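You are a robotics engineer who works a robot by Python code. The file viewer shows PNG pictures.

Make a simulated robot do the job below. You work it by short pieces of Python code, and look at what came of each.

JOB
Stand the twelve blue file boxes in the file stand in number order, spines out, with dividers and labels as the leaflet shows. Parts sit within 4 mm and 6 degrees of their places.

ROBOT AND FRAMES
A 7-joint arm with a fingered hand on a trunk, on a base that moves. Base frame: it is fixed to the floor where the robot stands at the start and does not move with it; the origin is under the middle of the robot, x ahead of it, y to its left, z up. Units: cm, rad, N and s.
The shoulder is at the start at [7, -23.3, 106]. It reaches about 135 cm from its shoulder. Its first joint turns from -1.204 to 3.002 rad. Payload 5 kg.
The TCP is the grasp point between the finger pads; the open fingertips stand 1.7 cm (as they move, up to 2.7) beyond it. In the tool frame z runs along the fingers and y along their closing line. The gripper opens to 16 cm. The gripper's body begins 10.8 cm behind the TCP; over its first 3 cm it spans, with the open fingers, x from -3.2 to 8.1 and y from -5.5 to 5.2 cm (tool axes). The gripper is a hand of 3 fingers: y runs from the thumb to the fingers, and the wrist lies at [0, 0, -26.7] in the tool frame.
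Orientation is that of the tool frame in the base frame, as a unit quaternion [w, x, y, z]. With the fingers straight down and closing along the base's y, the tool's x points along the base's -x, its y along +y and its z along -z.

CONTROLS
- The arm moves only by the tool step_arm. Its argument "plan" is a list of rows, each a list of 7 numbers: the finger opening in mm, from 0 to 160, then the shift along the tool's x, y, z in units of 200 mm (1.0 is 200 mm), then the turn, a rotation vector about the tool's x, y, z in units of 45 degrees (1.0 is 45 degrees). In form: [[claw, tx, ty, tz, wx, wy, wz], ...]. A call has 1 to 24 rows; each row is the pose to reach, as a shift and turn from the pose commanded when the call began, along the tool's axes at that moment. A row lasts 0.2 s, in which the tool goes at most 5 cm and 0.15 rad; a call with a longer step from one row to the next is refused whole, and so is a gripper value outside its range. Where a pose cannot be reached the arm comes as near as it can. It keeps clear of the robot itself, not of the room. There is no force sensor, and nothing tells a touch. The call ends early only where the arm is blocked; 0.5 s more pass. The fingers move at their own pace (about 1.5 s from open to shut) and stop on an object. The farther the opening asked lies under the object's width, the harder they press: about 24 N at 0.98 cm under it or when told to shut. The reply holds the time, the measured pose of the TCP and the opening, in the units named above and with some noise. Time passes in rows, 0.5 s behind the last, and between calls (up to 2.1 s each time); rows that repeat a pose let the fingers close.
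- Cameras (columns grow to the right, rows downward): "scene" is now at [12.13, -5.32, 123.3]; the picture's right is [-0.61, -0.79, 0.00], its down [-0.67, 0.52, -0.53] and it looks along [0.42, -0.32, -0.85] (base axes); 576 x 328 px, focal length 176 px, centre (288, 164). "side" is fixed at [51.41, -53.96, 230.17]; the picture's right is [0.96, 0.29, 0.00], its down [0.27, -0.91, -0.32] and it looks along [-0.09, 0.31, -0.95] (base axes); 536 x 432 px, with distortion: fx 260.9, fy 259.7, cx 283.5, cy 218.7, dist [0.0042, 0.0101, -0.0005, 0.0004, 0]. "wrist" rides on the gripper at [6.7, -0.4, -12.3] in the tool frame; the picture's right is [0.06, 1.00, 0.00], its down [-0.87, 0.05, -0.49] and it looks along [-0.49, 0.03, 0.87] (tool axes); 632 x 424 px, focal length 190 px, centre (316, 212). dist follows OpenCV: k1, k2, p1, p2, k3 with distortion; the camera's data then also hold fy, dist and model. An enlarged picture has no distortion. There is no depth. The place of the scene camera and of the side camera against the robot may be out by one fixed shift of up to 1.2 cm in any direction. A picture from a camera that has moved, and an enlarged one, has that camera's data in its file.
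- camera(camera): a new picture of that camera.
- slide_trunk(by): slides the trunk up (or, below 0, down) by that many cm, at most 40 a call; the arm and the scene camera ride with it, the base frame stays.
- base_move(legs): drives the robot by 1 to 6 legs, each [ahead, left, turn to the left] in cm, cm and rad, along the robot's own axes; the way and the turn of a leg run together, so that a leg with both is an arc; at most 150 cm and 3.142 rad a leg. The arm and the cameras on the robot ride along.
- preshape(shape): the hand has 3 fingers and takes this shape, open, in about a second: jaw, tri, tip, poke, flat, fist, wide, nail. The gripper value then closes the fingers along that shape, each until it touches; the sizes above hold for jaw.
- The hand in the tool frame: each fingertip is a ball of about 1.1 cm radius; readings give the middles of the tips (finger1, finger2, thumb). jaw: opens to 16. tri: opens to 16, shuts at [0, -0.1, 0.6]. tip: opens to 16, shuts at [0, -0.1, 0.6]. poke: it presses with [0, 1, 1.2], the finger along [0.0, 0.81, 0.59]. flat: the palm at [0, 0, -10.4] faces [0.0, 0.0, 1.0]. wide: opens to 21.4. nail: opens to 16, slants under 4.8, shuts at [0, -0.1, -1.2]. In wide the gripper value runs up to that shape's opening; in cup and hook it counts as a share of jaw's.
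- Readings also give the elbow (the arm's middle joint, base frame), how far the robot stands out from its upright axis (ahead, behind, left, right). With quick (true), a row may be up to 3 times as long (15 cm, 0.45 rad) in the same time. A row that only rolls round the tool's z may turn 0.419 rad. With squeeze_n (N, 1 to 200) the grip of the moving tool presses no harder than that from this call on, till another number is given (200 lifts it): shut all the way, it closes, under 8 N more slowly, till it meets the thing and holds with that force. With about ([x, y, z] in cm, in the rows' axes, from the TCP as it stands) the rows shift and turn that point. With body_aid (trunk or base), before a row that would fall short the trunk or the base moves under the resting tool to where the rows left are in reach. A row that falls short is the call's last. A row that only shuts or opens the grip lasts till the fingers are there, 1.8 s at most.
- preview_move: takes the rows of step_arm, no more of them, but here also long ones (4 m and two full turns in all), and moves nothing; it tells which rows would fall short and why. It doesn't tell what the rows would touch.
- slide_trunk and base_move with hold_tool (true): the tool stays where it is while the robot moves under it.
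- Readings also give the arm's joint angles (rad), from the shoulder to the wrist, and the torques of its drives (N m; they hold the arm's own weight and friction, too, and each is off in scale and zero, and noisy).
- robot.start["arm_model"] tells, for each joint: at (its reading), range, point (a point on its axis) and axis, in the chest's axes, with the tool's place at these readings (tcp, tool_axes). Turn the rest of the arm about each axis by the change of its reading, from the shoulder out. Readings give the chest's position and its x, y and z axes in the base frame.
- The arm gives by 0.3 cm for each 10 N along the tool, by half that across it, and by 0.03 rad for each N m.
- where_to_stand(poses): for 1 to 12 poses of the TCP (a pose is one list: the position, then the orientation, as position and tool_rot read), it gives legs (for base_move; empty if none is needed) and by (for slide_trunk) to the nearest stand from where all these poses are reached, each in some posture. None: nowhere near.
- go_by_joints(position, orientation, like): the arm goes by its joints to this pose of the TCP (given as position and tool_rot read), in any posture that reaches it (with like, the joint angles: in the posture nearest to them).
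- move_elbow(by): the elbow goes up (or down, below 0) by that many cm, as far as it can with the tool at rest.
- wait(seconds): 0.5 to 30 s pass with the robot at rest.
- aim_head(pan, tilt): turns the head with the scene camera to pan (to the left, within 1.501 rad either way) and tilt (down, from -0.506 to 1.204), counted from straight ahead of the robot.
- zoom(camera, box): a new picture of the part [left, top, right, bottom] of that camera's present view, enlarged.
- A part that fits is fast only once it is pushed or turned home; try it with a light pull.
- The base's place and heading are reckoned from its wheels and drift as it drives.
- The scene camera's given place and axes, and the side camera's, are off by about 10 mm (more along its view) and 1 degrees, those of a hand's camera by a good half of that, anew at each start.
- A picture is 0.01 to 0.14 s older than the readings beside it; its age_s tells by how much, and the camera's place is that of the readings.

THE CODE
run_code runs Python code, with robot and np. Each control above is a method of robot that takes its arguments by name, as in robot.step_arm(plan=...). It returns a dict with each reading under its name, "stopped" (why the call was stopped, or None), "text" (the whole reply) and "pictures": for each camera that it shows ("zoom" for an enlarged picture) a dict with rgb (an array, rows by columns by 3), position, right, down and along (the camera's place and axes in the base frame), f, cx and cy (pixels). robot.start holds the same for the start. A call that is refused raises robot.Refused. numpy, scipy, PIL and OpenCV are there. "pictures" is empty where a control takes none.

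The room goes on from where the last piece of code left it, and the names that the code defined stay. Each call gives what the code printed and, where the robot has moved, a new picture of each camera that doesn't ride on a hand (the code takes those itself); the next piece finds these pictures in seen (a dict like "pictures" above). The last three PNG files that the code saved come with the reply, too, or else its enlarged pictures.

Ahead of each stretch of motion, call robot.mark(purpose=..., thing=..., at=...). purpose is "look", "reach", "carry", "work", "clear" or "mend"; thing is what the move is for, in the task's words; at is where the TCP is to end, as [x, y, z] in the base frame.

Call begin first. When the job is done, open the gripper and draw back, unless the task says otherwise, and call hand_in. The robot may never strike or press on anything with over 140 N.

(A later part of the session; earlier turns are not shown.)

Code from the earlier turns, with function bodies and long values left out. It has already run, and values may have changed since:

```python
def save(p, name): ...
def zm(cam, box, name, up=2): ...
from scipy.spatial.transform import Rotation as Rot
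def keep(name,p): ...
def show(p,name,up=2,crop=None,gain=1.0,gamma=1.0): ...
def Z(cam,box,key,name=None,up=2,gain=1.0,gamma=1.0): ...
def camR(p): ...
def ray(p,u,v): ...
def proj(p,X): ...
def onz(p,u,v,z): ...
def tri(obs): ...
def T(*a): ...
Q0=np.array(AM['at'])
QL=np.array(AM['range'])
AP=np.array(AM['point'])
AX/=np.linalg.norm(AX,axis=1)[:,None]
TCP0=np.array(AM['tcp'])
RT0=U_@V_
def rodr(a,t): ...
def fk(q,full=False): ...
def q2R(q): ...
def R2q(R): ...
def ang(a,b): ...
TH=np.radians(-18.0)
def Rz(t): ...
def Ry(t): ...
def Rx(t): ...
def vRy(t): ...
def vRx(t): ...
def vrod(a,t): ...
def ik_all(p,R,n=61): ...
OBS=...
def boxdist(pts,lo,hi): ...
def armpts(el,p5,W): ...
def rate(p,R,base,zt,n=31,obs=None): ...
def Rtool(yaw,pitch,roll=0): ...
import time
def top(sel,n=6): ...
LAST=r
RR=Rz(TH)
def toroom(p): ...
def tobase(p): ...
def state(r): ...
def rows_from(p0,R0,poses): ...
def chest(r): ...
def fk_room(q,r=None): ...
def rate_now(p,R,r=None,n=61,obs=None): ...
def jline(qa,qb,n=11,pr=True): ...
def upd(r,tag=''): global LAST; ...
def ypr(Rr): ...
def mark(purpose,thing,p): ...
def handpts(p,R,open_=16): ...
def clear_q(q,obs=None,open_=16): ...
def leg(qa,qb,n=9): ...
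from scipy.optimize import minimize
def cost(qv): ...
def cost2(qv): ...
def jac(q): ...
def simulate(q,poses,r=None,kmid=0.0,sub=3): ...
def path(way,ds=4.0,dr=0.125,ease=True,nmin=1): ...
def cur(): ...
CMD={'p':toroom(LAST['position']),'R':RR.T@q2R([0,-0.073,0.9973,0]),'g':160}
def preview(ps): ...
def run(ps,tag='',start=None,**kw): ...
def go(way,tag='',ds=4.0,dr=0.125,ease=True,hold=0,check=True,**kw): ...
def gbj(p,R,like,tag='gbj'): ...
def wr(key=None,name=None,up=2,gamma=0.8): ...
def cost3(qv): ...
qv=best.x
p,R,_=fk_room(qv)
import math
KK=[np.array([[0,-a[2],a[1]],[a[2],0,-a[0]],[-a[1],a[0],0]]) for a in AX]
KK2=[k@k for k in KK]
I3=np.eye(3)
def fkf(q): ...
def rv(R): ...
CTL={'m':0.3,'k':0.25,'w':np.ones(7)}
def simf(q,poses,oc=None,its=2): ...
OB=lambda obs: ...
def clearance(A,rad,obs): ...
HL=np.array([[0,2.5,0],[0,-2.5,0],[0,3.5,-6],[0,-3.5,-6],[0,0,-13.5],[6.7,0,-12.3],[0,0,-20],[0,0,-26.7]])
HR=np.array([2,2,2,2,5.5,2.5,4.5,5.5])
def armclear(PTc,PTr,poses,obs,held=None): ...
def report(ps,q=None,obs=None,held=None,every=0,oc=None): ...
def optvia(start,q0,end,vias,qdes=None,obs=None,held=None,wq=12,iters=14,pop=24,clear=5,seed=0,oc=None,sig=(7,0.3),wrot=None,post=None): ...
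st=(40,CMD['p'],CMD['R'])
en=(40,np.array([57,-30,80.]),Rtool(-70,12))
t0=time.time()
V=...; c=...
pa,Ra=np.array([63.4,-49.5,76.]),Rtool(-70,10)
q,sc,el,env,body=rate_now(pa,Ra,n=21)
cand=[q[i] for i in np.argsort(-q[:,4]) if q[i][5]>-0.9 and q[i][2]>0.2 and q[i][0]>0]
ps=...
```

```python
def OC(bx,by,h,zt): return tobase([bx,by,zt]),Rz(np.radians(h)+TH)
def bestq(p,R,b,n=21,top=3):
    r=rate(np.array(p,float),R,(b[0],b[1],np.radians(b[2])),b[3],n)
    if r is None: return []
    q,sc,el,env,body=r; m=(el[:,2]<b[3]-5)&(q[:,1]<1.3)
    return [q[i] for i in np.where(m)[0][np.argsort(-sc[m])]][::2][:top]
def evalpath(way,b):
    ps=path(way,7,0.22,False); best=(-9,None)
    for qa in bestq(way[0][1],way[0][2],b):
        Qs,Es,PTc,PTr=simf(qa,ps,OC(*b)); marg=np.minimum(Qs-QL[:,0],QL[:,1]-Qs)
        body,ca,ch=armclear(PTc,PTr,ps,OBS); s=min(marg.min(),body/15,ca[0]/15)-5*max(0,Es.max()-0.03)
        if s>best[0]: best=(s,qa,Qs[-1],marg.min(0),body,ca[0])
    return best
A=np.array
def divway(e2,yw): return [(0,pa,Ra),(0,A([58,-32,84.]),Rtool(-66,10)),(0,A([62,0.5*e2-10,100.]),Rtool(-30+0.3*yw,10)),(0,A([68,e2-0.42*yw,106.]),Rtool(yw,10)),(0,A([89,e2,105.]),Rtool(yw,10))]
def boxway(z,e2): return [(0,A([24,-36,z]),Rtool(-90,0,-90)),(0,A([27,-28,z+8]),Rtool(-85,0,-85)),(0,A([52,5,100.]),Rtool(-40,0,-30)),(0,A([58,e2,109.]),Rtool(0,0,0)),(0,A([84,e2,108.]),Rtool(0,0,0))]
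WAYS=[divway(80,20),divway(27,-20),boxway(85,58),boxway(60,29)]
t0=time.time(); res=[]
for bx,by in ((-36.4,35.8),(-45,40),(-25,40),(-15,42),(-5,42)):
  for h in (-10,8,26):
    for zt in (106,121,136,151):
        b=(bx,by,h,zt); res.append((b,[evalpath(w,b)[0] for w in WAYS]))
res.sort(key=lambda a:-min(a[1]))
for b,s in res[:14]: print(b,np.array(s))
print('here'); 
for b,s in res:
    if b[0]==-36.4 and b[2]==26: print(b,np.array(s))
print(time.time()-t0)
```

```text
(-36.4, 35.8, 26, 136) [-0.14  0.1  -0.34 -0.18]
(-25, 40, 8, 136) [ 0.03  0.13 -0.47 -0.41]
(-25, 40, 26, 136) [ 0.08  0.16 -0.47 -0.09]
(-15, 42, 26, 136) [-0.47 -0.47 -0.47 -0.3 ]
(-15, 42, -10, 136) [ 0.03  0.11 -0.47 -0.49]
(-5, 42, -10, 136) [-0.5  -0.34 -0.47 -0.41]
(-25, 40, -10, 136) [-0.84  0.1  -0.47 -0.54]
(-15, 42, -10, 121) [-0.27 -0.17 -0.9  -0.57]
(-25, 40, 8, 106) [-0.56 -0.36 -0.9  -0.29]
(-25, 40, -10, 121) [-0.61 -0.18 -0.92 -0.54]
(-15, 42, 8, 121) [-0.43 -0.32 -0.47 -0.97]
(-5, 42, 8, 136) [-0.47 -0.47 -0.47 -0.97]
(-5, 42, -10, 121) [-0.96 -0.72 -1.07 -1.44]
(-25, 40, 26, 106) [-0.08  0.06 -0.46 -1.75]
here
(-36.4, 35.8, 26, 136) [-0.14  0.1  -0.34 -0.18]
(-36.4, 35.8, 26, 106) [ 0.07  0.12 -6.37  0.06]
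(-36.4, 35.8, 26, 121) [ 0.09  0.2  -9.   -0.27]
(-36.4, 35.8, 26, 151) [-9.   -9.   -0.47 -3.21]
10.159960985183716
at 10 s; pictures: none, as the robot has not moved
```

```python
def obs_with(stack_top=88,rack=True):
    o=dict(OBS); o['stack']=([7,-64,58],[41,-38,stack_top])
    if not rack: o['rack']=([43,-66,58],[67,-37,65])
    return o
for b in ((-36.4,35.8,26.4,128),(-36.4,35.8,26.4,138),(-36.4,35.8,10,138),(-28,38,10,138),(-28,38,10,146)):
    print('=====',b)
    for w,st_ in zip(WAYS,(88,88,83,59)):
        ps=path(w); r=rate(w[0][1],w[0][2],(b[0],b[1],np.radians(b[2])),b[3],21)
        q,sc,el,env,body=r; m=np.where((el[:,2]<b[3]-25)&(q[:,1]<1.2)&(q[:,5]>-1.5)&(abs(q[:,4])<1.3))[0]
        m=m[np.argsort(q[m,2])]
        print('-')
        for i in m[np.unique(np.linspace(0,len(m)-1,3).round().astype(int))] if len(m) else []:
            print(q[i],end=' '); report(ps,q=q[i],oc=OC(*b),obs=obs_with(st_))
```

```text
0.69 -0.4  -0.38] minmarg [1.12 0.   0.   0.44 0.32 1.5  2.04] err 1.673 body 4.5 arm 21.1 mid hand 1.4 stack [0, 1]
-
[0.12 0.08 0.91 1.   1.17 0.22 0.38] rows 32 q_end [ 0.47  0.13  0.28  1.51  0.17 -0.41  1.49] minmarg [1.17 0.25 1.68 0.4  0.3  1.43 1.52] err 0.016 body -3.6 arm 21.7 cart hand -1.6 cart [0, 1]
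[ 0.48 -0.06  1.75  1.18  0.29  0.64 -0.29] rows 32 q_end [ 0.53 -0.02  0.48  1.51  0.05 -0.4   1.3 ] minmarg [1.35 0.   0.83 0.37 1.18 1.39 1.7 ] err 0.761 body -5.7 arm 21.6 cart hand -1.6 cart [0, 1]
[ 0.77  0.15  2.53  1.12 -0.73  0.53 -1.07] rows 32 q_end [ 1.6  -0.26  2.33  1.47 -0.65 -0.78 -0.13] minmarg [1.3  0.   0.   0.42 0.18 1.11 1.98] err 0.291 body 4.9 arm 21.6 cart hand -1.6 cart [0, 1]
===== (-36.4, 35.8, 10, 138)
-
[ 0.93  0.77 -1.63  0.53 -0.15 -1.08 -2.33] rows 39 q_end [ 1.42 -0.25 -2.25  0.37 -0.06 -0.41 -2.46] minmarg [1.3  0.03 0.27 0.   1.03 0.25 0.54] err 0.316 body 6.0 arm 10.3 stack hand -1.7 rack [0, 0]
[0.85 0.27 1.3  0.5  0.29 0.51 0.99] rows 39 q_end [ 1.18 -0.37 -0.31  0.2   0.24 -0.05  1.75] minmarg [1.47 0.   1.29 0.   0.67 1.45 1.12] err 0.354 body -5.4 arm 13.9 stack hand -1.7 rack [0, 0]
[ 0.99  0.35  2.28  0.36 -0.59  0.43 -0.13] rows 39 q_end [ 1.11 -0.4   0.08  0.33  0.2  -0.04  1.33] minmarg [0.68 0.   0.   0.   0.   0.   0.  ] err 4.682 body -2.2 arm 14.2 stack hand -1.7 rack [0, 0]
-
[ 0.93  0.77 -1.63  0.53 -0.15 -1.08 -2.33] rows 31 q_end [ 1.46  0.4  -1.93  1.05 -0.28 -1.11 -2.48] minmarg [1.5  0.8  0.63 0.62 1.05 0.3  0.5 ] err 0.025 body 15.3 arm 10.3 stack hand -1.7 rack [0, 0]
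[0.85 0.27 1.3  0.5  0.29 0.51 0.99] rows 31 q_end [ 0.8  -0.13 -0.01  0.99  0.67 -0.31  1.36] minmarg [1.56 0.   1.29 0.61 0.61 1.57 1.64] err 0.249 body -4.3 arm 13.9 stack hand -1.7 rack [0, 0]
[ 0.99  0.35  2.28  0.36 -0.59  0.43 -0.13] rows 31 q_end [ 1.61 -0.4   2.47  1.02 -0.52 -0.14 -0.5 ] minmarg [1.08 0.   0.   0.51 0.64 1.64 2.5 ] err 1.543 body 4.4 arm 14.1 stack hand -1.7 rack [0, 0]
-
[ 0.13 -0.05  0.57  1.63  1.17  0.05 -0.17] rows 36 q_end [ 0.8  -0.2  -0.41  0.92  0.6  -0.23  1.61] minmarg [1.28 0.11 2.01 0.58 0.29 1.65 1.39] err 0.008 body -5.4 arm 21.7 mid hand 1.4 stack [0, 1]
[ 0.62 -0.38  1.42  1.71  0.29  0.35 -0.6 ] rows 36 q_end [ 0.8  -0.21 -0.38  0.92  0.59 -0.22  1.59] minmarg [1.33 0.   1.16 0.49 0.56 1.67 1.41] err 0.7 body -6.6 arm 21.7 mid hand 1.4 stack [0, 1]
[ 1.08 -0.29  2.12  1.7  -0.44  0.33 -0.99] rows 36 q_end [ 1.78 -0.4   2.28  2.51  1.45 -2.01 -2.26] minmarg [0. 0. 0. 0. 0. 0. 0.] err 4.991 body -4.0 arm 24.6 stack hand 1.4 stack [0, 1]
-
[0.25 0.01 0.68 0.91 1.17 0.33 0.35] rows 32 q_end [ 0.59 -0.03 -0.    1.32  0.2  -0.34  1.48] minmarg [1.24 0.21 1.91 0.53 0.3  1.46 1.52] err 0.014 body -5.9 arm 21.7 cart hand -1.6 cart [0, 1]
[ 0.6  -0.19  1.72  1.12  0.    0.75 -0.57] rows 32 q_end [ 1.66 -0.4   2.5   1.29 -0.58 -0.73 -0.4 ] minmarg [1.19 0.   0.   0.4  0.16 1.1  2.44] err 1.43 body -0.7 arm 21.4 mid hand -1.6 cart [0, 1]
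[ 0.86  0.03  2.56  0.96 -1.03  0.46 -1.37] rows 32 q_end [ 1.66 -0.4   2.5   1.29 -0.58 -0.73 -0.4 ] minmarg [1.19 0.   0.   0.4  0.16 1.1  1.7 ] err 1.267 body 4.7 arm 21.4 mid hand -1.6 cart [0, 1]
===== (-28, 38, 10, 138)
-
[ 0.69  0.96 -1.34  0.87  0.29 -1.21 -2.78] rows 39 q_end [ 1.44 -0.06 -2.04  0.8   0.   -0.67 -2.7 ] minmarg [1.4  0.34 0.41 0.6  1.09 0.14 0.22] err 0.019 body 9.5 arm 8.2 stack hand -1.7 rack [0, 0]
[0.65 0.18 1.06 0.85 0.44 0.23 1.23] rows 39 q_end [ 0.89 -0.27 -0.47  0.78  0.3  -0.34  1.73] minmarg [1.32 0.   1.51 0.62 0.6  1.37 1.27] err 0.063 body -6.9 arm 13.5 postL hand -1.7 rack [0, 0]
[ 1.1   0.24  2.32  0.82 -0.59  0.15 -0.01] rows 39 q_end [ 2.97  2.57 -2.57  1.87  1.47  2.01  3.  ] minmarg [0. 0. 0. 0. 0. 0. 0.] err 4.636 body -7.0 arm 13.9 stack hand -1.7 rack [0, 0]
-
[ 0.69  0.96 -1.34  0.87  0.29 -1.21 -2.78] rows 31 q_end [ 1.4   0.57 -1.83  1.36 -0.06 -1.29 -2.74] minmarg [1.45 0.97 0.36 0.56 1.09 0.18 0.18] err 0.018 body 17.2 arm 8.2 stack hand -1.7 rack [0, 0]
[0.65 0.18 1.06 0.85 0.44 0.23 1.23] rows 31 q_end [ 0.63 -0.1  -0.08  1.3   0.73 -0.44  1.3 ] minmarg [1.4  0.03 1.51 0.58 0.52 1.55 1.7 ] err 0.011 body -5.0 arm 13.8 stack hand -1.7 rack [0, 0]
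[ 1.1   0.24  2.32  0.82 -0.59  0.15 -0.01] rows 31 q_end [ 1.72 -0.4   2.57  1.34 -0.59 -0.32 -0.4 ] minmarg [1.04 0.   0.   0.37 0.5  1.54 2.6 ] err 1.898 body 4.2 arm 13.8 stack hand -1.7 rack [0, 0]
-
[-0.02 -0.04  0.57  1.75  1.17 -0.04 -0.15] rows 36 q_end [ 0.63 -0.16 -0.45  1.24  0.66 -0.33  1.5 ] minmarg [1.13 0.13 1.97 0.43 0.29 1.61 1.5 ] err 0.008 body -7.0 arm 21.7 mid hand 1.4 stack [0, 1]
[ 0.52 -0.39  1.42  1.82  0.29  0.24 -0.52] rows 36 q_end [ 0.63 -0.17 -0.44  1.25  0.66 -0.33  1.49] minmarg [1.17 0.   1.16 0.36 0.5  1.63 1.51] err 0.663 body -7.0 arm 21.7 mid hand 1.4 stack [0, 1]
[ 1.1  -0.22  2.28  1.81 -0.59  0.18 -0.94] rows 36 q_end [ 1.85 -0.3   2.57  1.58  1.47 -2.01  1.95] minmarg [0.12 0.   0.   0.   0.   0.   0.  ] err 3.978 body -4.0 arm 6.5 up hand 1.4 stack [0, 1]
-
[0.08 0.   0.62 1.08 1.17 0.22 0.37] rows 32 q_end [ 0.44  0.03 -0.06  1.57  0.24 -0.44  1.52] minmarg [1.08 0.23 1.96 0.36 0.3  1.42 1.48] err 0.016 body -6.0 arm 21.7 cart hand -1.6 cart [0, 1]
[ 0.48 -0.24  1.61  1.25  0.15  0.64 -0.38] rows 32 q_end [ 0.44 -0.04  0.02  1.57  0.19 -0.43  1.45] minmarg [1.17 0.   0.96 0.35 0.91 1.4  1.56] err 1.111 body -7.0 arm 21.6 cart hand -1.6 cart [0, 1]
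[ 0.82 -0.03  2.48  1.16 -0.88  0.44 -1.13] rows 32 q_end [ 1.72 -0.4   2.57  1.54 -0.75 -0.86 -0.24] minmarg [1.21 0.   0.   0.19 0.   1.07 1.92] err 1.362 body 4.5 arm 21.5 mid hand -1.6 cart [0, 1]
===== (-28, 38, 10, 146)
-
[ 0.95  0.6  -2.38  0.32 -0.73 -0.7  -1.33] rows 39 q_end [ 1.45 -0.21 -2.48  0.64 -0.08 -0.62 -2.21] minmarg [1.2  0.19 0.   0.47 0.   0.04 0.8 ] err 0.72 body 6.7 arm 13.3 stack hand -1.7 rack [0, 0]
[0.66 0.39 0.61 0.32 0.73 0.27 1.81] rows 39 q_end [ 0.89 -0.29 -0.48  0.61  0.3  -0.19  1.79] minmarg [1.26 0.11 2.03 0.5  0.56 1.49 1.17] err 0.084 body -5.3 arm 13.6 postL hand -1.7 rack [0, 0]
[ 0.88  0.39  2.53  0.32 -0.73  0.27 -0.24] rows 39 q_end [-1.15 -0.4   2.57  0.03 -1.47  2.01 -3.  ] minmarg [0. 0. 0. 0. 0. 0. 0.] err 6.386 body -7.0 arm 12.6 green hand -1.7 rack [0, 0]
-
[ 0.95  0.6  -2.38  0.32 -0.73 -0.7  -1.33] rows 31 q_end [ 1.59  0.31 -2.36  1.2  -0.72 -1.11 -1.68] minmarg [1.37 0.71 0.16 0.47 0.   0.1  1.08] err 0.613 body 14.4 arm 13.3 stack hand -1.7 rack [0, 0]
[0.66 0.39 0.61 0.32 0.73 0.27 1.81] rows 31 q_end [ 0.59 -0.07 -0.12  1.2   0.7  -0.36  1.43] minmarg [1.29 0.19 2.05 0.5  0.51 1.61 1.17] err 0.08 body -3.6 arm 15.2 stack hand -1.7 rack [0, 0]
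[ 0.88  0.39  2.53  0.32 -0.73  0.27 -0.24] rows 31 q_end [ 1.58 -0.4   2.54  1.22 -0.64 -0.3  -0.37] minmarg [1.2  0.   0.   0.51 0.45 1.59 2.63] err 1.693 body 4.8 arm 14.2 stack hand -1.7 rack [0, 0]
-
[-0.02 -0.03  0.57  1.58  1.17  0.03  0.02] rows 36 q_end [ 0.59 -0.17 -0.42  1.14  0.63 -0.2   1.55] minmarg [1.1  0.13 2.01 0.56 0.29 1.74 1.45] err 0.007 body -7.0 arm 21.7 mid hand 1.4 stack [0, 1]
[ 0.57 -0.37  1.58  1.67  0.15  0.36 -0.52] rows 36 q_end [ 0.58 -0.19 -0.39  1.14  0.61 -0.19  1.52] minmarg [1.12 0.   0.99 0.4  0.63 1.67 1.48] err 1.128 body -7.0 arm 21.7 mid hand 1.4 stack [0, 1]
[ 1.12 -0.06  2.54  1.62 -0.88  0.19 -1.07] rows 36 q_end [-1.15  2.51  0.72  0.92  1.47  0.45  1.97] minmarg [0. 0. 0. 0. 0. 0. 0.] err 4.351 body -1.6 arm 18.0 postL hand 1.4 stack [0, 1]
-
[0.21 0.06 0.73 0.7  1.17 0.4  0.56] rows 32 q_end [ 0.4   0.01 -0.04  1.47  0.22 -0.31  1.53] minmarg [1.08 0.22 1.88 0.45 0.3  1.58 1.47] err 0.017 body -6.3 arm 21.7 mid hand -1.6 cart [0, 1]
[ 0.48 -0.13  1.73  0.97  0.    0.81 -0.45] rows 32 q_end [ 1.57 -0.4   2.54  1.43 -0.83 -0.83 -0.18] minmarg [1.37 0.   0.   0.35 0.   1.11 2.28] err 1.43 body -2.4 arm 21.4 mid hand -1.6 cart [0, 1]
[ 0.66  0.07  2.54  0.78 -1.03  0.54 -1.32] rows 32 q_end [ 1.57 -0.4   2.54  1.43 -0.83 -0.83 -0.18] minmarg [1.37 0.   0.   0.35 0.   1.11 1.76] err 1.204 body 4.1 arm 21.4 mid hand -1.6 cart [0, 1]
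at 10 s; pictures: none, as the robot has not moved
```

```python
t0=time.time(); sols=[]
for seed,v0 in ((1,[(40,[52,55,105],Rtool(120,-10,-75)),(40,[66,32,101],Rtool(20,-35,-45))]),(2,[(40,[50,52,108],Rtool(100,-5,-80)),(40,[62,25,104],Rtool(10,-25,-50))])):
    V,c=optvia([st],LAST['joint angles'],[en],v0,qdes=np.array([0.6,0.23,0.77,1.66,1.03,-0.36,0.86]),wq=8,iters=22,pop=32,sig=(6,0.3),clear=9,seed=seed)
    print(c,time.time()-t0,[(v[1].round(0),ypr(v[2]).round(0)) for v in V]); ps=path([st]+V+[en]); report(ps,every=4); sols.append((c,V))
V=min(sols,key=lambda a:a[0])[1]
ps=path([st]+V+[en]); print(robot.preview_move(plan=rows_from(CMD['p'],CMD['R'],ps[1::2][:23]+[ps[-1]]))['text'])
```

```text
48.85717027510753 16.40916633605957 [(array([ 45.,  57., 110.]), array([147.,  -3., -68.])), (array([64., 30., 96.]), array([ 58., -78., -88.]))]
rows 46 q_end [ 0.58  0.21  0.75  1.69  1.07 -0.38  0.84] minmarg [0.62 0.48 0.69 0.53 0.4  0.41 1.35] err 0.013 body 5.7 arm 9.1 mid hand 9.1 mid [15, 7]
    [ 35.  53. 116.] [  94.   39. -112.] [ 2.35  1.06 -1.88  1.98 -0.77  0.58  1.35] [ 21. -15. 126.]
    [ 39.  56. 114.] [122.  26. -87.] [ 2.09  0.98 -1.84  1.68 -0.55  1.05  1.41] [ 27.  -9. 122.]
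    [ 43.  57. 111.] [141.   6. -73.] [ 1.73  0.86 -1.61  1.39 -0.4   1.48  1.59] [ 33.  -1. 112.]
    [ 48.  56. 108.] [136. -10. -78.] [ 1.34  0.84 -1.17  1.33 -0.36  1.44  1.59] [32. -1. 98.]
    [ 54.  52. 105.] [120. -26. -90.] [ 0.95  0.85 -0.77  1.4  -0.11  1.22  1.52] [27. -4. 85.]
    [ 59.  45. 102.] [104. -44. -99.] [ 0.66  0.75 -0.48  1.41  0.17  1.11  1.43] [22. -3. 74.]
    [63. 37. 99.] [  86.  -64. -102.] [ 0.5   0.56 -0.24  1.36  0.42  1.09  1.34] [16.  3. 66.]
    [64. 28. 95.] [ 22. -78. -54.] [ 0.43  0.34 -0.02  1.36  0.61  1.04  1.29] [11. 12. 59.]
    [63. 16. 91.] [-39. -58.  -1.] [0.35 0.18 0.17 1.52 0.73 0.71 1.29] [ 4. 18. 55.]
    [62.  1. 87.] [-53. -32.   5.] [0.35 0.09 0.35 1.67 0.83 0.32 1.22] [ 3. 22. 55.]
    [ 60. -14.  84.] [-62. -10.   4.] [ 0.43  0.1   0.54  1.75  0.93 -0.06  1.08] [ 6. 23. 57.]
    [ 57. -28.  80.] [-69.  10.   1.] [ 0.56  0.19  0.73  1.7   1.05 -0.35  0.87] [14. 20. 61.]
50.61780409682994 34.088321685791016 [(array([ 45.,  48., 114.]), array([151., -12., -60.])), (array([60., 22., 96.]), array([ 28., -52., -72.]))]
rows 48 q_end [ 0.56  0.23  0.73  1.68  1.09 -0.39  0.85] minmarg [0.61 0.54 0.69 0.53 0.37 0.28 1.27] err 0.014 body 6.9 arm 13.7 mid hand 12.5 stack [47, 0]
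    [ 35.  52. 116.] [  94.   39. -112.] [ 2.36  1.07 -1.88  1.98 -0.78  0.59  1.35] [ 21. -15. 126.]
    [ 39.  51. 116.] [122.  28. -86.] [ 2.15  1.03 -1.85  1.7  -0.63  1.08  1.41] [ 25. -12. 123.]
    [ 42.  50. 115.] [140.   8. -69.] [ 1.81  0.96 -1.62  1.46 -0.5   1.5   1.62] [ 30.  -7. 114.]
    [ 45.  48. 113.] [148. -12. -61.] [ 1.42  0.88 -1.18  1.31 -0.63  1.7   1.72] [ 32.  -2. 102.]
    [ 49.  45. 111.] [125. -17. -71.] [ 0.99  0.95 -0.62  1.47 -0.61  1.28  1.63] [27. -8. 90.]
    [ 54.  40. 107.] [101. -26. -78.] [ 0.59  0.96 -0.27  1.64 -0.33  0.94  1.58] [ 19. -13.  80.]
    [ 57.  34. 103.] [ 77. -36. -81.] [ 0.28  0.88 -0.07  1.75 -0.04  0.67  1.41] [ 11. -15.  73.]
    [60. 27. 98.] [ 49. -46. -78.] [0.13 0.72 0.02 1.79 0.23 0.49 1.15] [  4. -11.  65.]
    [60. 19. 94.] [ 11. -52. -57.] [0.1  0.49 0.09 1.8  0.48 0.4  0.99] [-1. -2. 57.]
    [60.  8. 90.] [-27. -42. -24.] [0.14 0.26 0.22 1.83 0.67 0.23 1.02] [-3.  9. 53.]
    [60. -7. 86.] [-50. -21.  -8.] [ 0.26  0.15  0.4   1.83  0.84 -0.01  1.02] [-0. 17. 53.]
    [ 58. -22.  82.] [-64.   0.  -1.] [ 0.44  0.16  0.61  1.77  1.   -0.28  0.93] [ 8. 20. 58.]
would fall short: row 20, 21, 22 (row 20: joint 2, 5 at its end (1 is at the shoulder); short by 1.1 cm and 0.908 rad; another posture of the arm reaches the last pose; with body_aid the robot looks for a place from which the rows are in reach)
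fingertips at the last pose, as now bent (base frame): [[42.1, -47.0, 81.6], [42.1, -46.4, 78.6], [48.1, -46.3, 80.2]]
at 10 s; pictures: scene, side
```

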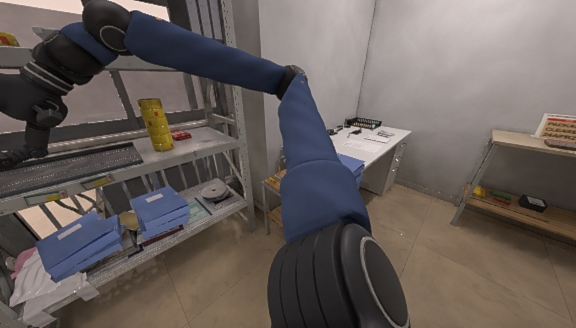

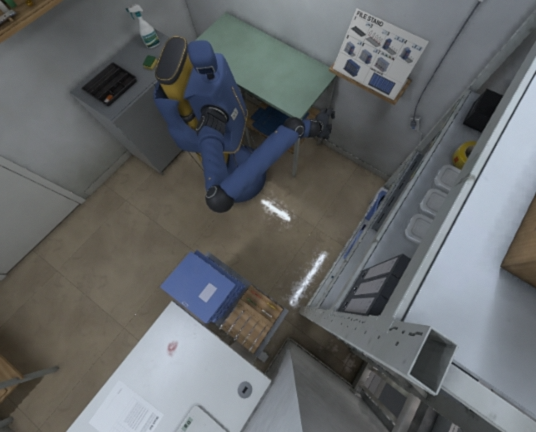

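```python
def pv(ps):
    return robot.preview_move(plan=rows_from(CMD['p'],CMD['R'],ps))['text'].split('\n')[0]
p0,R0=CMD['p'],CMD['R']
probe=[(40,p0+A([30,-40,0.])*s,Rz(np.radians(-170*s))@R0) for s in np.linspace(0,1,13)[1:]]
print(pv(probe)); print(pv([(40,p0,R0)]*12+probe))
wig=[(40,p0+A([0,0,3.*(i%2==0)]),R0) for i in range(12)]
print(pv(wig+probe))
Qs,Es,_,_=simf(LAST['joint angles'],probe,its=4); print(np.c_[Qs,Es])
for V_ in (sols[0][1],sols[1][1]):
    ps=path([st]+V_+[en]); print(pv(ps[1::2][:23]+[ps[-1]]))
    print(pv([(40,v[1],v[2]) for v in V_]+[en]))
print(pv([en]))
```

```text
would fall short: row 9, 10, 11, 12 (row 9: joint 3, 5 at its end (1 is at the shoulder); short by 1.8 cm and 0.122 rad; another posture of the arm reaches the last pose; with body_aid the robot looks for a place from which the rows are in reach)
would fall short: row 21, 22, 23, 24 (row 21: joint 3, 5 at its end (1 is at the shoulder); short by 2.1 cm and 0.122 rad; another posture of the arm reaches the last pose; with body_aid the robot looks for a place from which the rows are in reach)
would fall short: row 21, 22, 23, 24 (row 21: joint 3, 5 at its end (1 is at the shoulder); short by 2.1 cm and 0.122 rad; another posture of the arm reaches the last pose; with body_aid the robot looks for a place from which the rows are in reach)
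[[ 2.43  1.12 -1.89  2.08 -0.88  0.36  1.51  0.  ]
 [ 2.48  1.14 -1.9   2.12 -0.99  0.2   1.68  0.  ]
 [ 2.52  1.13 -1.92  2.15 -1.1   0.06  1.87  0.  ]
 [ 2.56  1.09 -1.95  2.16 -1.23 -0.06  2.07  0.  ]
 [ 2.61  1.02 -2.04  2.14 -1.34 -0.14  2.29  0.  ]
 [ 2.66  0.92 -2.16  2.1  -1.42 -0.18  2.51  0.  ]
 [ 2.71  0.8  -2.32  2.03 -1.45 -0.16  2.71  0.  ]
 [ 2.72  0.67 -2.46  1.93 -1.47 -0.1   2.88  0.04]
 [ 2.69  0.56 -2.57  1.79 -1.47 -0.02  3.    0.09]
 [ 2.62  0.48 -2.57  1.63 -1.47  0.07  3.    0.35]
 [ 2.54  0.42 -2.57  1.43 -1.47  0.15  3.    0.61]
 [ 2.43  0.35 -2.57  1.17 -1.47  0.25  3.    0.88]]
would fall short: row 20, 21, 22 (row 20: joint 2, 5 at its end (1 is at the shoulder); short by 1.1 cm and 0.908 rad; another posture of the arm reaches the last pose; with body_aid the robot looks for a place from which the rows are in reach)
would fall short: row 3 (row 3: joint 3, 6 at its end (1 is at the shoulder); short by 31.3 cm and 2.234 rad; another posture of the arm reaches the last pose; with body_aid the robot looks for a place from which the rows are in reach)
would fall short: row 21, 22, 23 (row 21: joint 2, 5 at its end (1 is at the shoulder); short by 1.1 cm and 0.995 rad; another posture of the arm reaches the last pose; with body_aid the robot looks for a place from which the rows are in reach)
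would fall short: row 3 (row 3: joint 3, 5 at its end (1 is at the shoulder); short by 32.2 cm and 2.618 rad; another posture of the arm reaches the last pose; with body_aid the robot looks for a place from which the rows are in reach)
would fall short: row 1 (row 1: joint 3, 5 at its end (1 is at the shoulder); short by 61.4 cm and 1.71 rad; another posture of the arm reaches the last pose; with body_aid the robot looks for a place from which the rows are in reach)
at 10 s; pictures: scene, side
```

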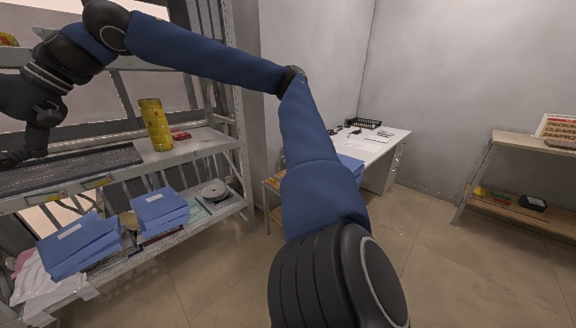

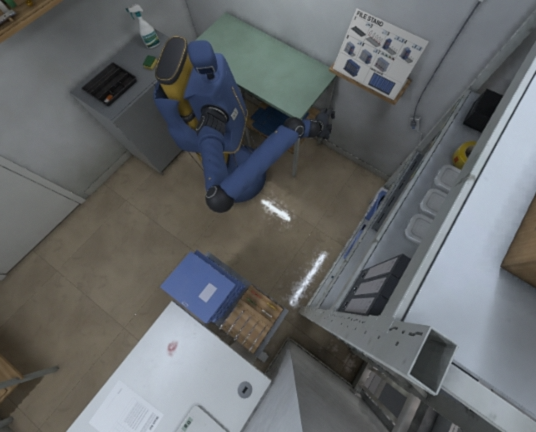

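```python
def manifold(p,R,q0,step=0.08,n=70):
    o,Rc=chest(LAST); M=Rc.T@RR; pc=M@np.array(p,float)-Rc.T@o; Rr=M@R; out={}
    for sg in (1,-1):
        q=np.array(q0,float); prev=None; L=[]
        for k in range(n):
            for it in range(3):
                p_,R_,J=jac(q); J[:3]/=30; e=np.r_[(pc-p_)/30,rv(Rr@R_.T)]; q=q+np.linalg.pinv(J)@e
            if ((q<QL[:,0])|(q>QL[:,1])).any(): break
            L.append(q.copy()); nv=np.linalg.svd(J)[2][-1]
            if prev is None: nv*=sg*np.sign(nv[2])
            elif nv@prev<0: nv=-nv
            prev=nv; q=q+step*nv
        out[sg]=L
    return np.array(out[-1][::-1]+out[1][1:])
for tp,tR in ((CMD['p'],CMD['R']),([50,40,110],Rtool(65,5,-70)),([56,35,108],Rtool(50,0,-50)),([58,30,108],Rtool(40,-10,-40))):
    ps=path([st,(40,A(tp,float)+1e-3,tR)]); qe=simf(LAST['joint angles'],ps)[0][-1]; print('---',tp,qe,pv(ps))
    Mq=manifold(tp,tR,qe)
    for q in Mq[np.linspace(0,len(Mq)-1,7).astype(int)]: print('   ',q,fk_room(q)[2][3].round(0))
```

```text
--- [ 35.  52. 116.] [ 2.38  1.07 -1.88  2.02 -0.8   0.53  1.35] every row is in reach
    [ 2.82  0.9  -2.54  2.04 -0.33  0.59  1.5 ] [ 12. -14. 140.]
    [ 2.66  1.   -2.28  2.03 -0.55  0.57  1.43] [ 16. -15. 134.]
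    [ 2.46  1.06 -2.    2.02 -0.73  0.54  1.37] [ 19. -16. 129.]
    [ 2.21  1.09 -1.65  2.01 -0.92  0.5   1.32] [ 23. -15. 123.]
    [ 1.99  1.08 -1.35  2.   -1.07  0.46  1.28] [ 25. -13. 119.]
    [ 1.78  1.03 -1.06  1.99 -1.23  0.41  1.25] [ 28. -10. 114.]
    [ 1.56  0.93 -0.72  1.97 -1.45  0.33  1.21] [ 31.  -5. 108.]
--- [50, 40, 110] [ 2.06  1.48 -1.93  2.12 -0.18  0.05  2.02] every row is in reach
    [ 2.59  1.43 -2.52  2.12 -0.08  0.05  2.05] [ 11. -28. 113.]
    [ 2.12  1.48 -1.99  2.12 -0.17  0.05  2.02] [ 12. -28. 109.]
    [ 1.63  1.48 -1.46  2.12 -0.23  0.05  2.01] [ 12. -28. 107.]
    [ 1.09  1.46 -0.87  2.12 -0.3   0.04  1.98] [ 13. -28. 104.]
    [ 0.66  1.36 -0.34  2.12 -0.46  0.03  1.94] [ 14. -26.  98.]
    [ 0.54  1.03  0.07  2.1  -0.89 -0.04  1.83] [ 17. -17.  83.]
    [ 0.68  0.6   0.37  2.07 -1.44 -0.2   1.72] [23.  3. 73.]
--- [56, 35, 108] [ 2.    1.51 -1.97  2.13 -0.02 -0.2   2.3 ] every row is in reach
    [ 2.54  1.47 -2.55  2.13  0.04 -0.2   2.33] [ 11. -29. 110.]
    [ 2.    1.51 -1.97  2.13 -0.02 -0.2   2.3 ] [ 11. -29. 107.]
    [ 1.39  1.51 -1.33  2.13 -0.06 -0.2   2.29] [ 11. -29. 105.]
    [ 0.85  1.49 -0.75  2.13 -0.11 -0.2   2.27] [ 11. -29. 103.]
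    [ 0.37  1.31 -0.11  2.12 -0.34 -0.22  2.2 ] [ 12. -27.  93.]
    [ 0.42  0.87  0.24  2.11 -0.86 -0.3   2.04] [ 15. -13.  75.]
    [ 0.65  0.41  0.55  2.07 -1.46 -0.48  1.9 ] [20. 11. 67.]
--- [58, 30, 108] [ 1.92  1.54 -2.04  2.14  0.31 -0.35  2.32] every row is in reach
    [ 2.42  1.52 -2.56  2.14  0.34 -0.35  2.33] [ 10. -30. 107.]
    [ 1.76  1.54 -1.87  2.14  0.3  -0.35  2.32] [ 10. -30. 106.]
    [ 1.09  1.54 -1.18  2.14  0.28 -0.34  2.31] [  9. -30. 105.]
    [ 0.43  1.51 -0.49  2.15  0.24 -0.34  2.29] [  9. -30. 103.]
    [ 0.13  1.16  0.1   2.15 -0.16 -0.34  2.15] [  9. -25.  84.]
    [ 0.36  0.61  0.42  2.13 -0.8  -0.42  1.93] [12. -4. 65.]
    [ 0.68  0.15  0.8   2.09 -1.43 -0.6   1.78] [18. 24. 65.]
at 10 s; pictures: scene, side
```

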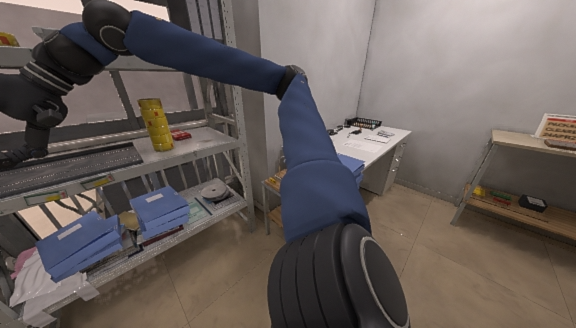

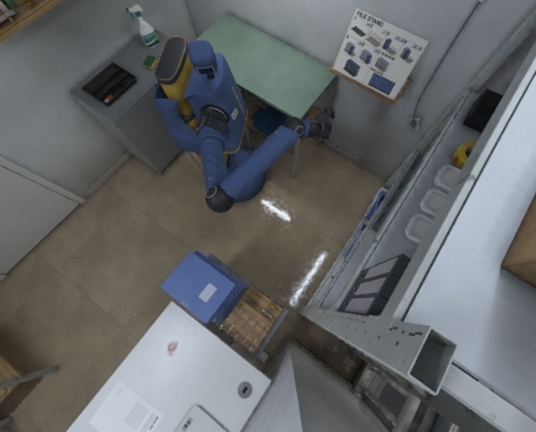

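```python
def leg2(qa,qb,n=7):
    ps=np.array([fkf(qa+(qb-qa)*s)[0] for s in np.linspace(0,1,n)]); ln=ps[0]+np.outer(np.linspace(0,1,n),ps[-1]-ps[0])
    return np.linalg.norm(ps-ln,axis=1).max(),min(ps[0,2],ps[-1,2])-ps[:,2].min()
qn=np.array(LAST['joint angles']); print(leg2(qn,qv))
def cost4(qv):
    a=leg2(qn,qv); p,R,pts=fk_room(qv)
    lim=np.maximum(0,0.3-np.minimum(qv-QL[:,0],QL[:,1]-qv)).sum()
    return 20*(max(0,a[0]-16)**2+max(0,a[1]-3)**2)+500*lim+30*np.linalg.norm(rv(R.T@Rtool(0,0)))+0.04*np.sum((p-[58,25,106])**2)+150*max(0,qv[1]-0.45)
o=minimize(cost4,[0.6,0.6,0.2,2.0,-0.8,0,1.8],method='SLSQP',bounds=[tuple(x) for x in QL],options=dict(maxiter=200)); qv=o.x
p,R,pts=fk_room(qv); print(round(o.fun),qv,p,ypr(R),pts[3],leg2(qn,qv)); jline(qn,qv,6)
print([round(clear_q(qn+(qv-qn)*s,open_=4)) for s in np.linspace(0,1,13)])
ps=path([(40,p,R),(40,A([62,0,96.]),Rtool(-30,-5,0)),en]); report(ps,q=qv,every=3)
```

```text
(np.float64(38.28094469154614), np.float64(0.0))
90 [ 1.99  0.45 -1.99  0.33 -1.17  0.51  2.7 ] [ 91.6   38.17 111.14] [ 37.27  51.65 -17.34] [ 32.47  19.99 125.83] (np.float64(10.839430049483935), np.float64(0.0))
0.0 [ 34.  52. 117.] [ 0.01  0.77 -0.64] [-0.89 -0.28 -0.35] el [ 20. -16. 127.] 0
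0.2 [ 51.  53. 118.] [ 0.13  0.74 -0.66] [-0.99  0.12 -0.06] el [ 24.  -9. 129.] 6
0.4 [ 66.  51. 118.] [ 0.25  0.68 -0.69] [-0.83  0.51  0.2 ] el [ 27.  -2. 130.] 8
0.6 [ 78.  48. 116.] [ 0.35  0.59 -0.73] [-0.48  0.78  0.41] el [ 29.   5. 130.] 7
0.8 [ 87.  43. 114.] [ 0.43  0.49 -0.76] [-0.02  0.85  0.53] el [ 31.  12. 128.] 4
1.0 [ 92.  38. 111.] [ 0.49  0.38 -0.78] [0.42 0.69 0.59] el [ 32.  20. 126.] 0
[38, 34, 28, 22, 17, 12, 8, 5, 3, 1, -1, -3, -4]
rows 24 q_end [ 0.39  0.46  0.45  1.64  1.39 -0.61  1.  ] minmarg [1.06 0.86 0.6  0.41 0.   0.62 0.  ] err 1.254 body 14.0 arm 5.0 up hand -0.9 up [0, 7]
    [ 90.  37. 111.] [ 34.  50. -18.] [ 1.91  0.67 -1.48  0.69 -1.27  0.01  2.72] [ 31.   4. 126.]
    [ 82.  30. 108.] [ 18.  36. -20.] [ 1.75  1.02 -1.31  1.41 -1.15 -0.4   3.  ] [ 28. -10. 113.]
    [ 74.  21. 105.] [  5.  23. -18.] [ 1.45  1.23 -1.07  1.81 -1.06 -0.81  3.  ] [ 22. -19. 106.]
    [ 68.  13. 102.] [ -9.  10. -12.] [ 1.    1.37 -0.79  2.05 -0.76 -1.21  3.  ] [ 15. -26. 102.]
    [63.  4. 98.] [-24.  -1.  -4.] [ 1.48  1.27 -1.96  2.01  1.47 -1.3   1.4 ] [ 22. -19. 104.]
    [60. -6. 93.] [-38.  -1.   1.] [ 0.81  1.22 -1.32  1.95  1.47 -1.09  1.12] [ 19. -20.  92.]
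    [ 58. -16.  88.] [-52.   4.   1.] [ 0.21  0.83 -0.13  1.88  1.47 -0.91  1.04] [ 10. -17.  74.]
    [ 57. -26.  82.] [-65.  10.   1.] [ 0.33  0.51  0.34  1.73  1.45 -0.69  1.  ] [ 9. -0. 61.]
at 10 s; pictures: none, as the robot has not moved
```

```python
for tp,tR in (([66,45,108],Rtool(55,-5,-45)),([66,38,108],Rtool(50,-10,-40)),([68,42,110],Rtool(40,-10,-35))):
    ps=path([st,(40,A(tp,float)+1e-3,tR)]); print('---',tp,pv(ps)); qe=report(ps)
    Mq=manifold(tp,tR,qe)
    for q in Mq[np.linspace(0,len(Mq)-1,8).astype(int)]: print('   ',q,fk_room(q)[2][3].round(0))
    for k in (-2,-5):
        ps=path([(40,A(tp,float),tR),(40,A([62,5,96.]),Rtool(-25,-8,-5)),en]); report(ps,q=Mq[k])
```

```text
--- [66, 45, 108] every row is in reach
rows 15 q_end [ 1.77  1.25 -1.85  1.85  0.19 -0.09  2.38] minmarg [0.61 1.27 0.69 0.5  0.7  1.49 0.62] err 0.006 body 22.4 arm 20.7 stack hand 18.3 mid [14, 1]
    [ 2.24  1.12 -2.51  1.84  0.44 -0.13  2.52] [ 22. -17. 120.]
    [ 1.91  1.23 -2.03  1.85  0.24 -0.1   2.41] [ 22. -19. 112.]
    [ 1.53  1.26 -1.55  1.85  0.1  -0.09  2.33] [ 22. -20. 105.]
    [ 1.11  1.22 -1.    1.85 -0.08 -0.09  2.23] [ 22. -19.  98.]
    [ 0.8   1.08 -0.52  1.84 -0.3  -0.11  2.11] [ 22. -16.  89.]
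    [ 0.65  0.78 -0.07  1.83 -0.67 -0.19  1.91] [22. -5. 76.]
    [ 0.68  0.46  0.26  1.8  -1.04 -0.35  1.73] [22. 10. 70.]
    [ 0.84  0.13  0.63  1.75 -1.44 -0.59  1.57] [23. 29. 71.]
rows 23 q_end [ 0.84  0.02  1.09  1.72  0.72 -0.19  0.63] minmarg [1.74 0.12 1.47 0.38 0.14 1.26 1.41] err 0.02 body 0.9 arm 20.4 green hand 12.5 stack [22, 0]
rows 23 q_end [ 0.8   0.04  1.05  1.72  0.77 -0.21  0.66] minmarg [1.67 0.17 1.52 0.38 0.25 1.28 1.37] err 0.02 body 1.1 arm 23.5 green hand 12.5 stack [22, 0]
--- [66, 38, 108] every row is in reach
rows 16 q_end [ 1.77  1.34 -1.9   1.89  0.32 -0.13  2.42] minmarg [0.61 1.19 0.66 0.5  0.7  1.49 0.58] err 0.006 body 22.5 arm 17.5 stack hand 18.3 mid [15, 1]
    [ 2.23  1.25 -2.51  1.88  0.51 -0.16  2.51] [ 19. -21. 116.]
    [ 1.82  1.34 -1.96  1.89  0.34 -0.13  2.43] [ 18. -23. 108.]
    [ 1.37  1.35 -1.42  1.89  0.21 -0.11  2.36] [ 18. -24. 103.]
    [ 0.93  1.3  -0.88  1.89  0.07 -0.11  2.29] [ 18. -23.  97.]
    [ 0.59  1.13 -0.34  1.89 -0.18 -0.11  2.16] [ 17. -20.  87.]
    [ 0.51  0.79  0.07  1.88 -0.59 -0.18  1.95] [18. -8. 73.]
    [ 0.61  0.42  0.41  1.85 -1.02 -0.33  1.74] [19. 10. 66.]
    [ 0.82  0.1   0.76  1.8  -1.44 -0.56  1.59] [21. 29. 70.]
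rows 22 q_end [ 0.86  0.01  1.13  1.73  0.68 -0.18  0.61] minmarg [1.78 0.09 1.44 0.38 0.15 1.27 1.4 ] err 0.021 body 1.1 arm 18.3 green hand 12.5 stack [21, 0]
rows 22 q_end [ 0.82  0.03  1.08  1.72  0.74 -0.2   0.65] minmarg [1.71 0.14 1.49 0.38 0.26 1.29 1.36] err 0.021 body 1.0 arm 21.5 green hand 12.5 stack [21, 0]
--- [68, 42, 110] every row is in reach
rows 18 q_end [ 1.76  1.24 -1.87  1.91  0.31 -0.42  2.47] minmarg [0.61 1.23 0.69 0.5  0.7  1.5  0.53] err 0.005 body 22.5 arm 19.7 stack hand 18.4 mid [17, 1]
    [ 2.25  1.11 -2.53  1.9   0.52 -0.46  2.62] [ 22. -16. 120.]
    [ 1.86  1.23 -1.99  1.91  0.34 -0.42  2.49] [ 22. -19. 111.]
    [ 1.37  1.25 -1.38  1.91  0.19 -0.4   2.39] [ 22. -20. 102.]
    [ 0.91  1.16 -0.77  1.91  0.01 -0.39  2.27] [ 21. -18.  93.]
    [ 0.64  0.91 -0.26  1.91 -0.27 -0.41  2.08] [ 21. -11.  80.]
    [ 0.61  0.49  0.18  1.89 -0.68 -0.51  1.8 ] [20.  8. 68.]
    [ 0.76  0.07  0.59  1.86 -1.08 -0.71  1.53] [19. 31. 68.]
    [ 1.05 -0.23  1.05  1.82 -1.46 -0.96  1.32] [19. 48. 80.]
rows 22 q_end [ 0.95 -0.03  1.24  1.73  0.57 -0.14  0.54] minmarg [1.96 0.   1.33 0.38 0.12 1.09 1.68] err 0.026 body 1.9 arm 13.6 green hand 12.5 stack [21, 0]
rows 22 q_end [ 0.89 -0.01  1.17  1.73  0.64 -0.16  0.59] minmarg [1.88 0.05 1.4  0.38 0.22 1.15 1.63] err 0.014 body 1.3 arm 16.1 green hand 12.5 stack [21, 0]
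at 10 s; pictures: scene, side
```

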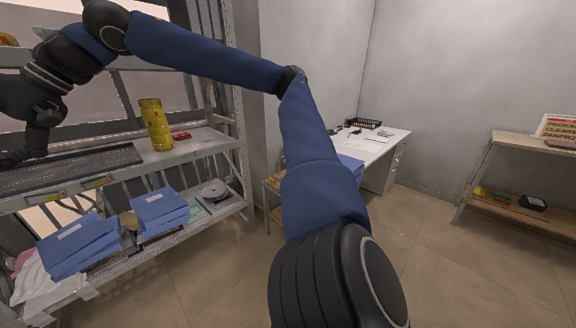

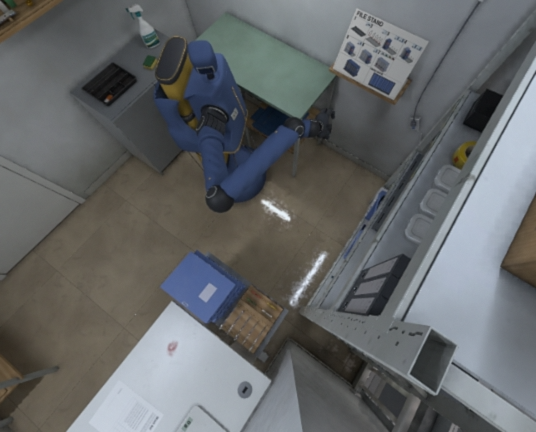

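```python
SIMLOG=[]
_run=run
def run(ps,tag='',**kw):
    q0=np.array(LAST['joint angles']); oc=chest(LAST); ok=_run(ps,tag,**kw)
    qs=simf(q0,ps,oc)[0][-1]; SIMLOG.append((q0,ps,oc,np.array(LAST['joint angles']),ok)); print('   model',qs)
    return ok
mark('reach','divider',[57,-30,80])
go([(40,[66,42,108],Rtool(42,0,-35))],'way')
wr('W2','a.png')
upd(robot.move_elbow(by=float(70-LAST['elbow'][2])),'elbow')
wr('W3')
```

```text
way t 13.5 stop None room [ 65.9   42.15 108.13] ypr [ 42.09   0.15 -34.98] open 4.0 q [ 1.88  1.28 -1.88  1.97  0.01 -0.41  2.61] el [ 20. -21. 110.] zc 105.55
   model [ 1.86  1.28 -1.88  1.96  0.03 -0.39  2.6 ]
Traceback (most recent call last):
  File "code41", line 11, in <module>
    upd(robot.move_elbow(by=float(70-LAST['elbow'][2])),'elbow')
        ~~~~~~~~~~~~~~~~^^^^^^^^^^^^^^^^^^^^^^^^^^^^^^^
Refused: -40.39 is not a number from -40 to 40
at 13 s; pictures: scene, side, a.png
```

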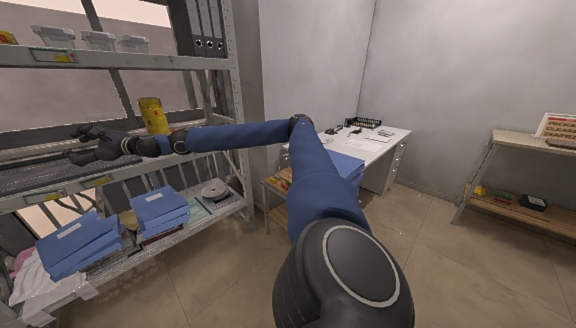

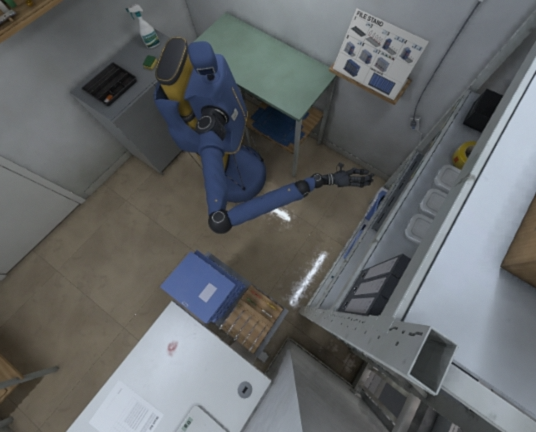

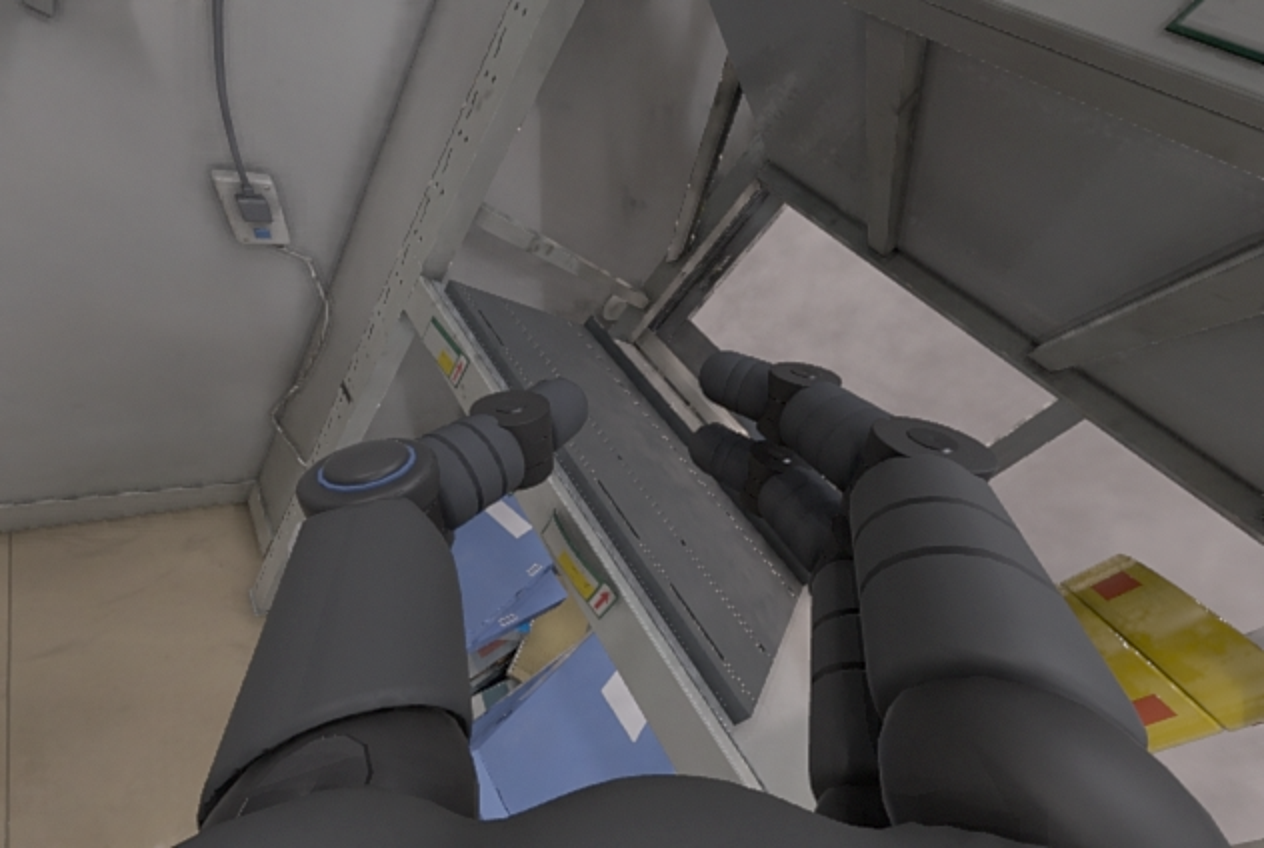

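```python
upd(robot.move_elbow(by=-40),'elbow'); print(LAST['text'])
wr('W3')
Z('side',[320,160,385,200],'Dhand','a.png',2.2,gamma=0.6)
Z('scene',[55,115,165,178],'Shand','b.png',2.2,gamma=0.6)
Z('scene',[255,135,375,215],'S3cart','c.png',2.2,gamma=0.8)
```

```text
elbow t 19.1 stop None room [ 65.91  42.17 108.16] ypr [ 41.86   0.09 -35.07] open 4.0 q [ 1.55  1.29 -1.48  1.97 -0.08 -0.41  2.55] el [ 21. -21. 106.] zc 105.77
time_s: 19.1
position: [75.72, 19.74, 108.16]
tool_rot: [0.069, 0.616, 0.348, 0.703]
opening: 4.0
shape: jaw
fingertips: [[1.47, 3.03, 0.61], [-1.49, 2.98, 0.59], [0.02, -3.2, 0.56]]
joint angles: [1.553, 1.288, -1.482, 1.97, -0.077, -0.41, 2.546]
joint torques: [24.04, 3.56, 17.67, -1.2, 3.22, -0.25, -0.03]
elbow: [13.16, -25.89, 105.89]
trunk travel left (down, up): [-45.0, 49.0]
robot x, y, heading: [-23.94, 45.79, 0.146]
stands out: [98.0, 28.0, 28.0, 85.5]
chest position: [-23.52, 44.89, 105.77]
chest axes: [[0.9893, 0.146, -0.0034], [-0.146, 0.9893, 0.0057], [0.0042, -0.0051, 1.0]]
head pan, tilt: [-1.25, 0.452]
at 19 s; pictures: scene, side, a.png, b.png, c.png
```

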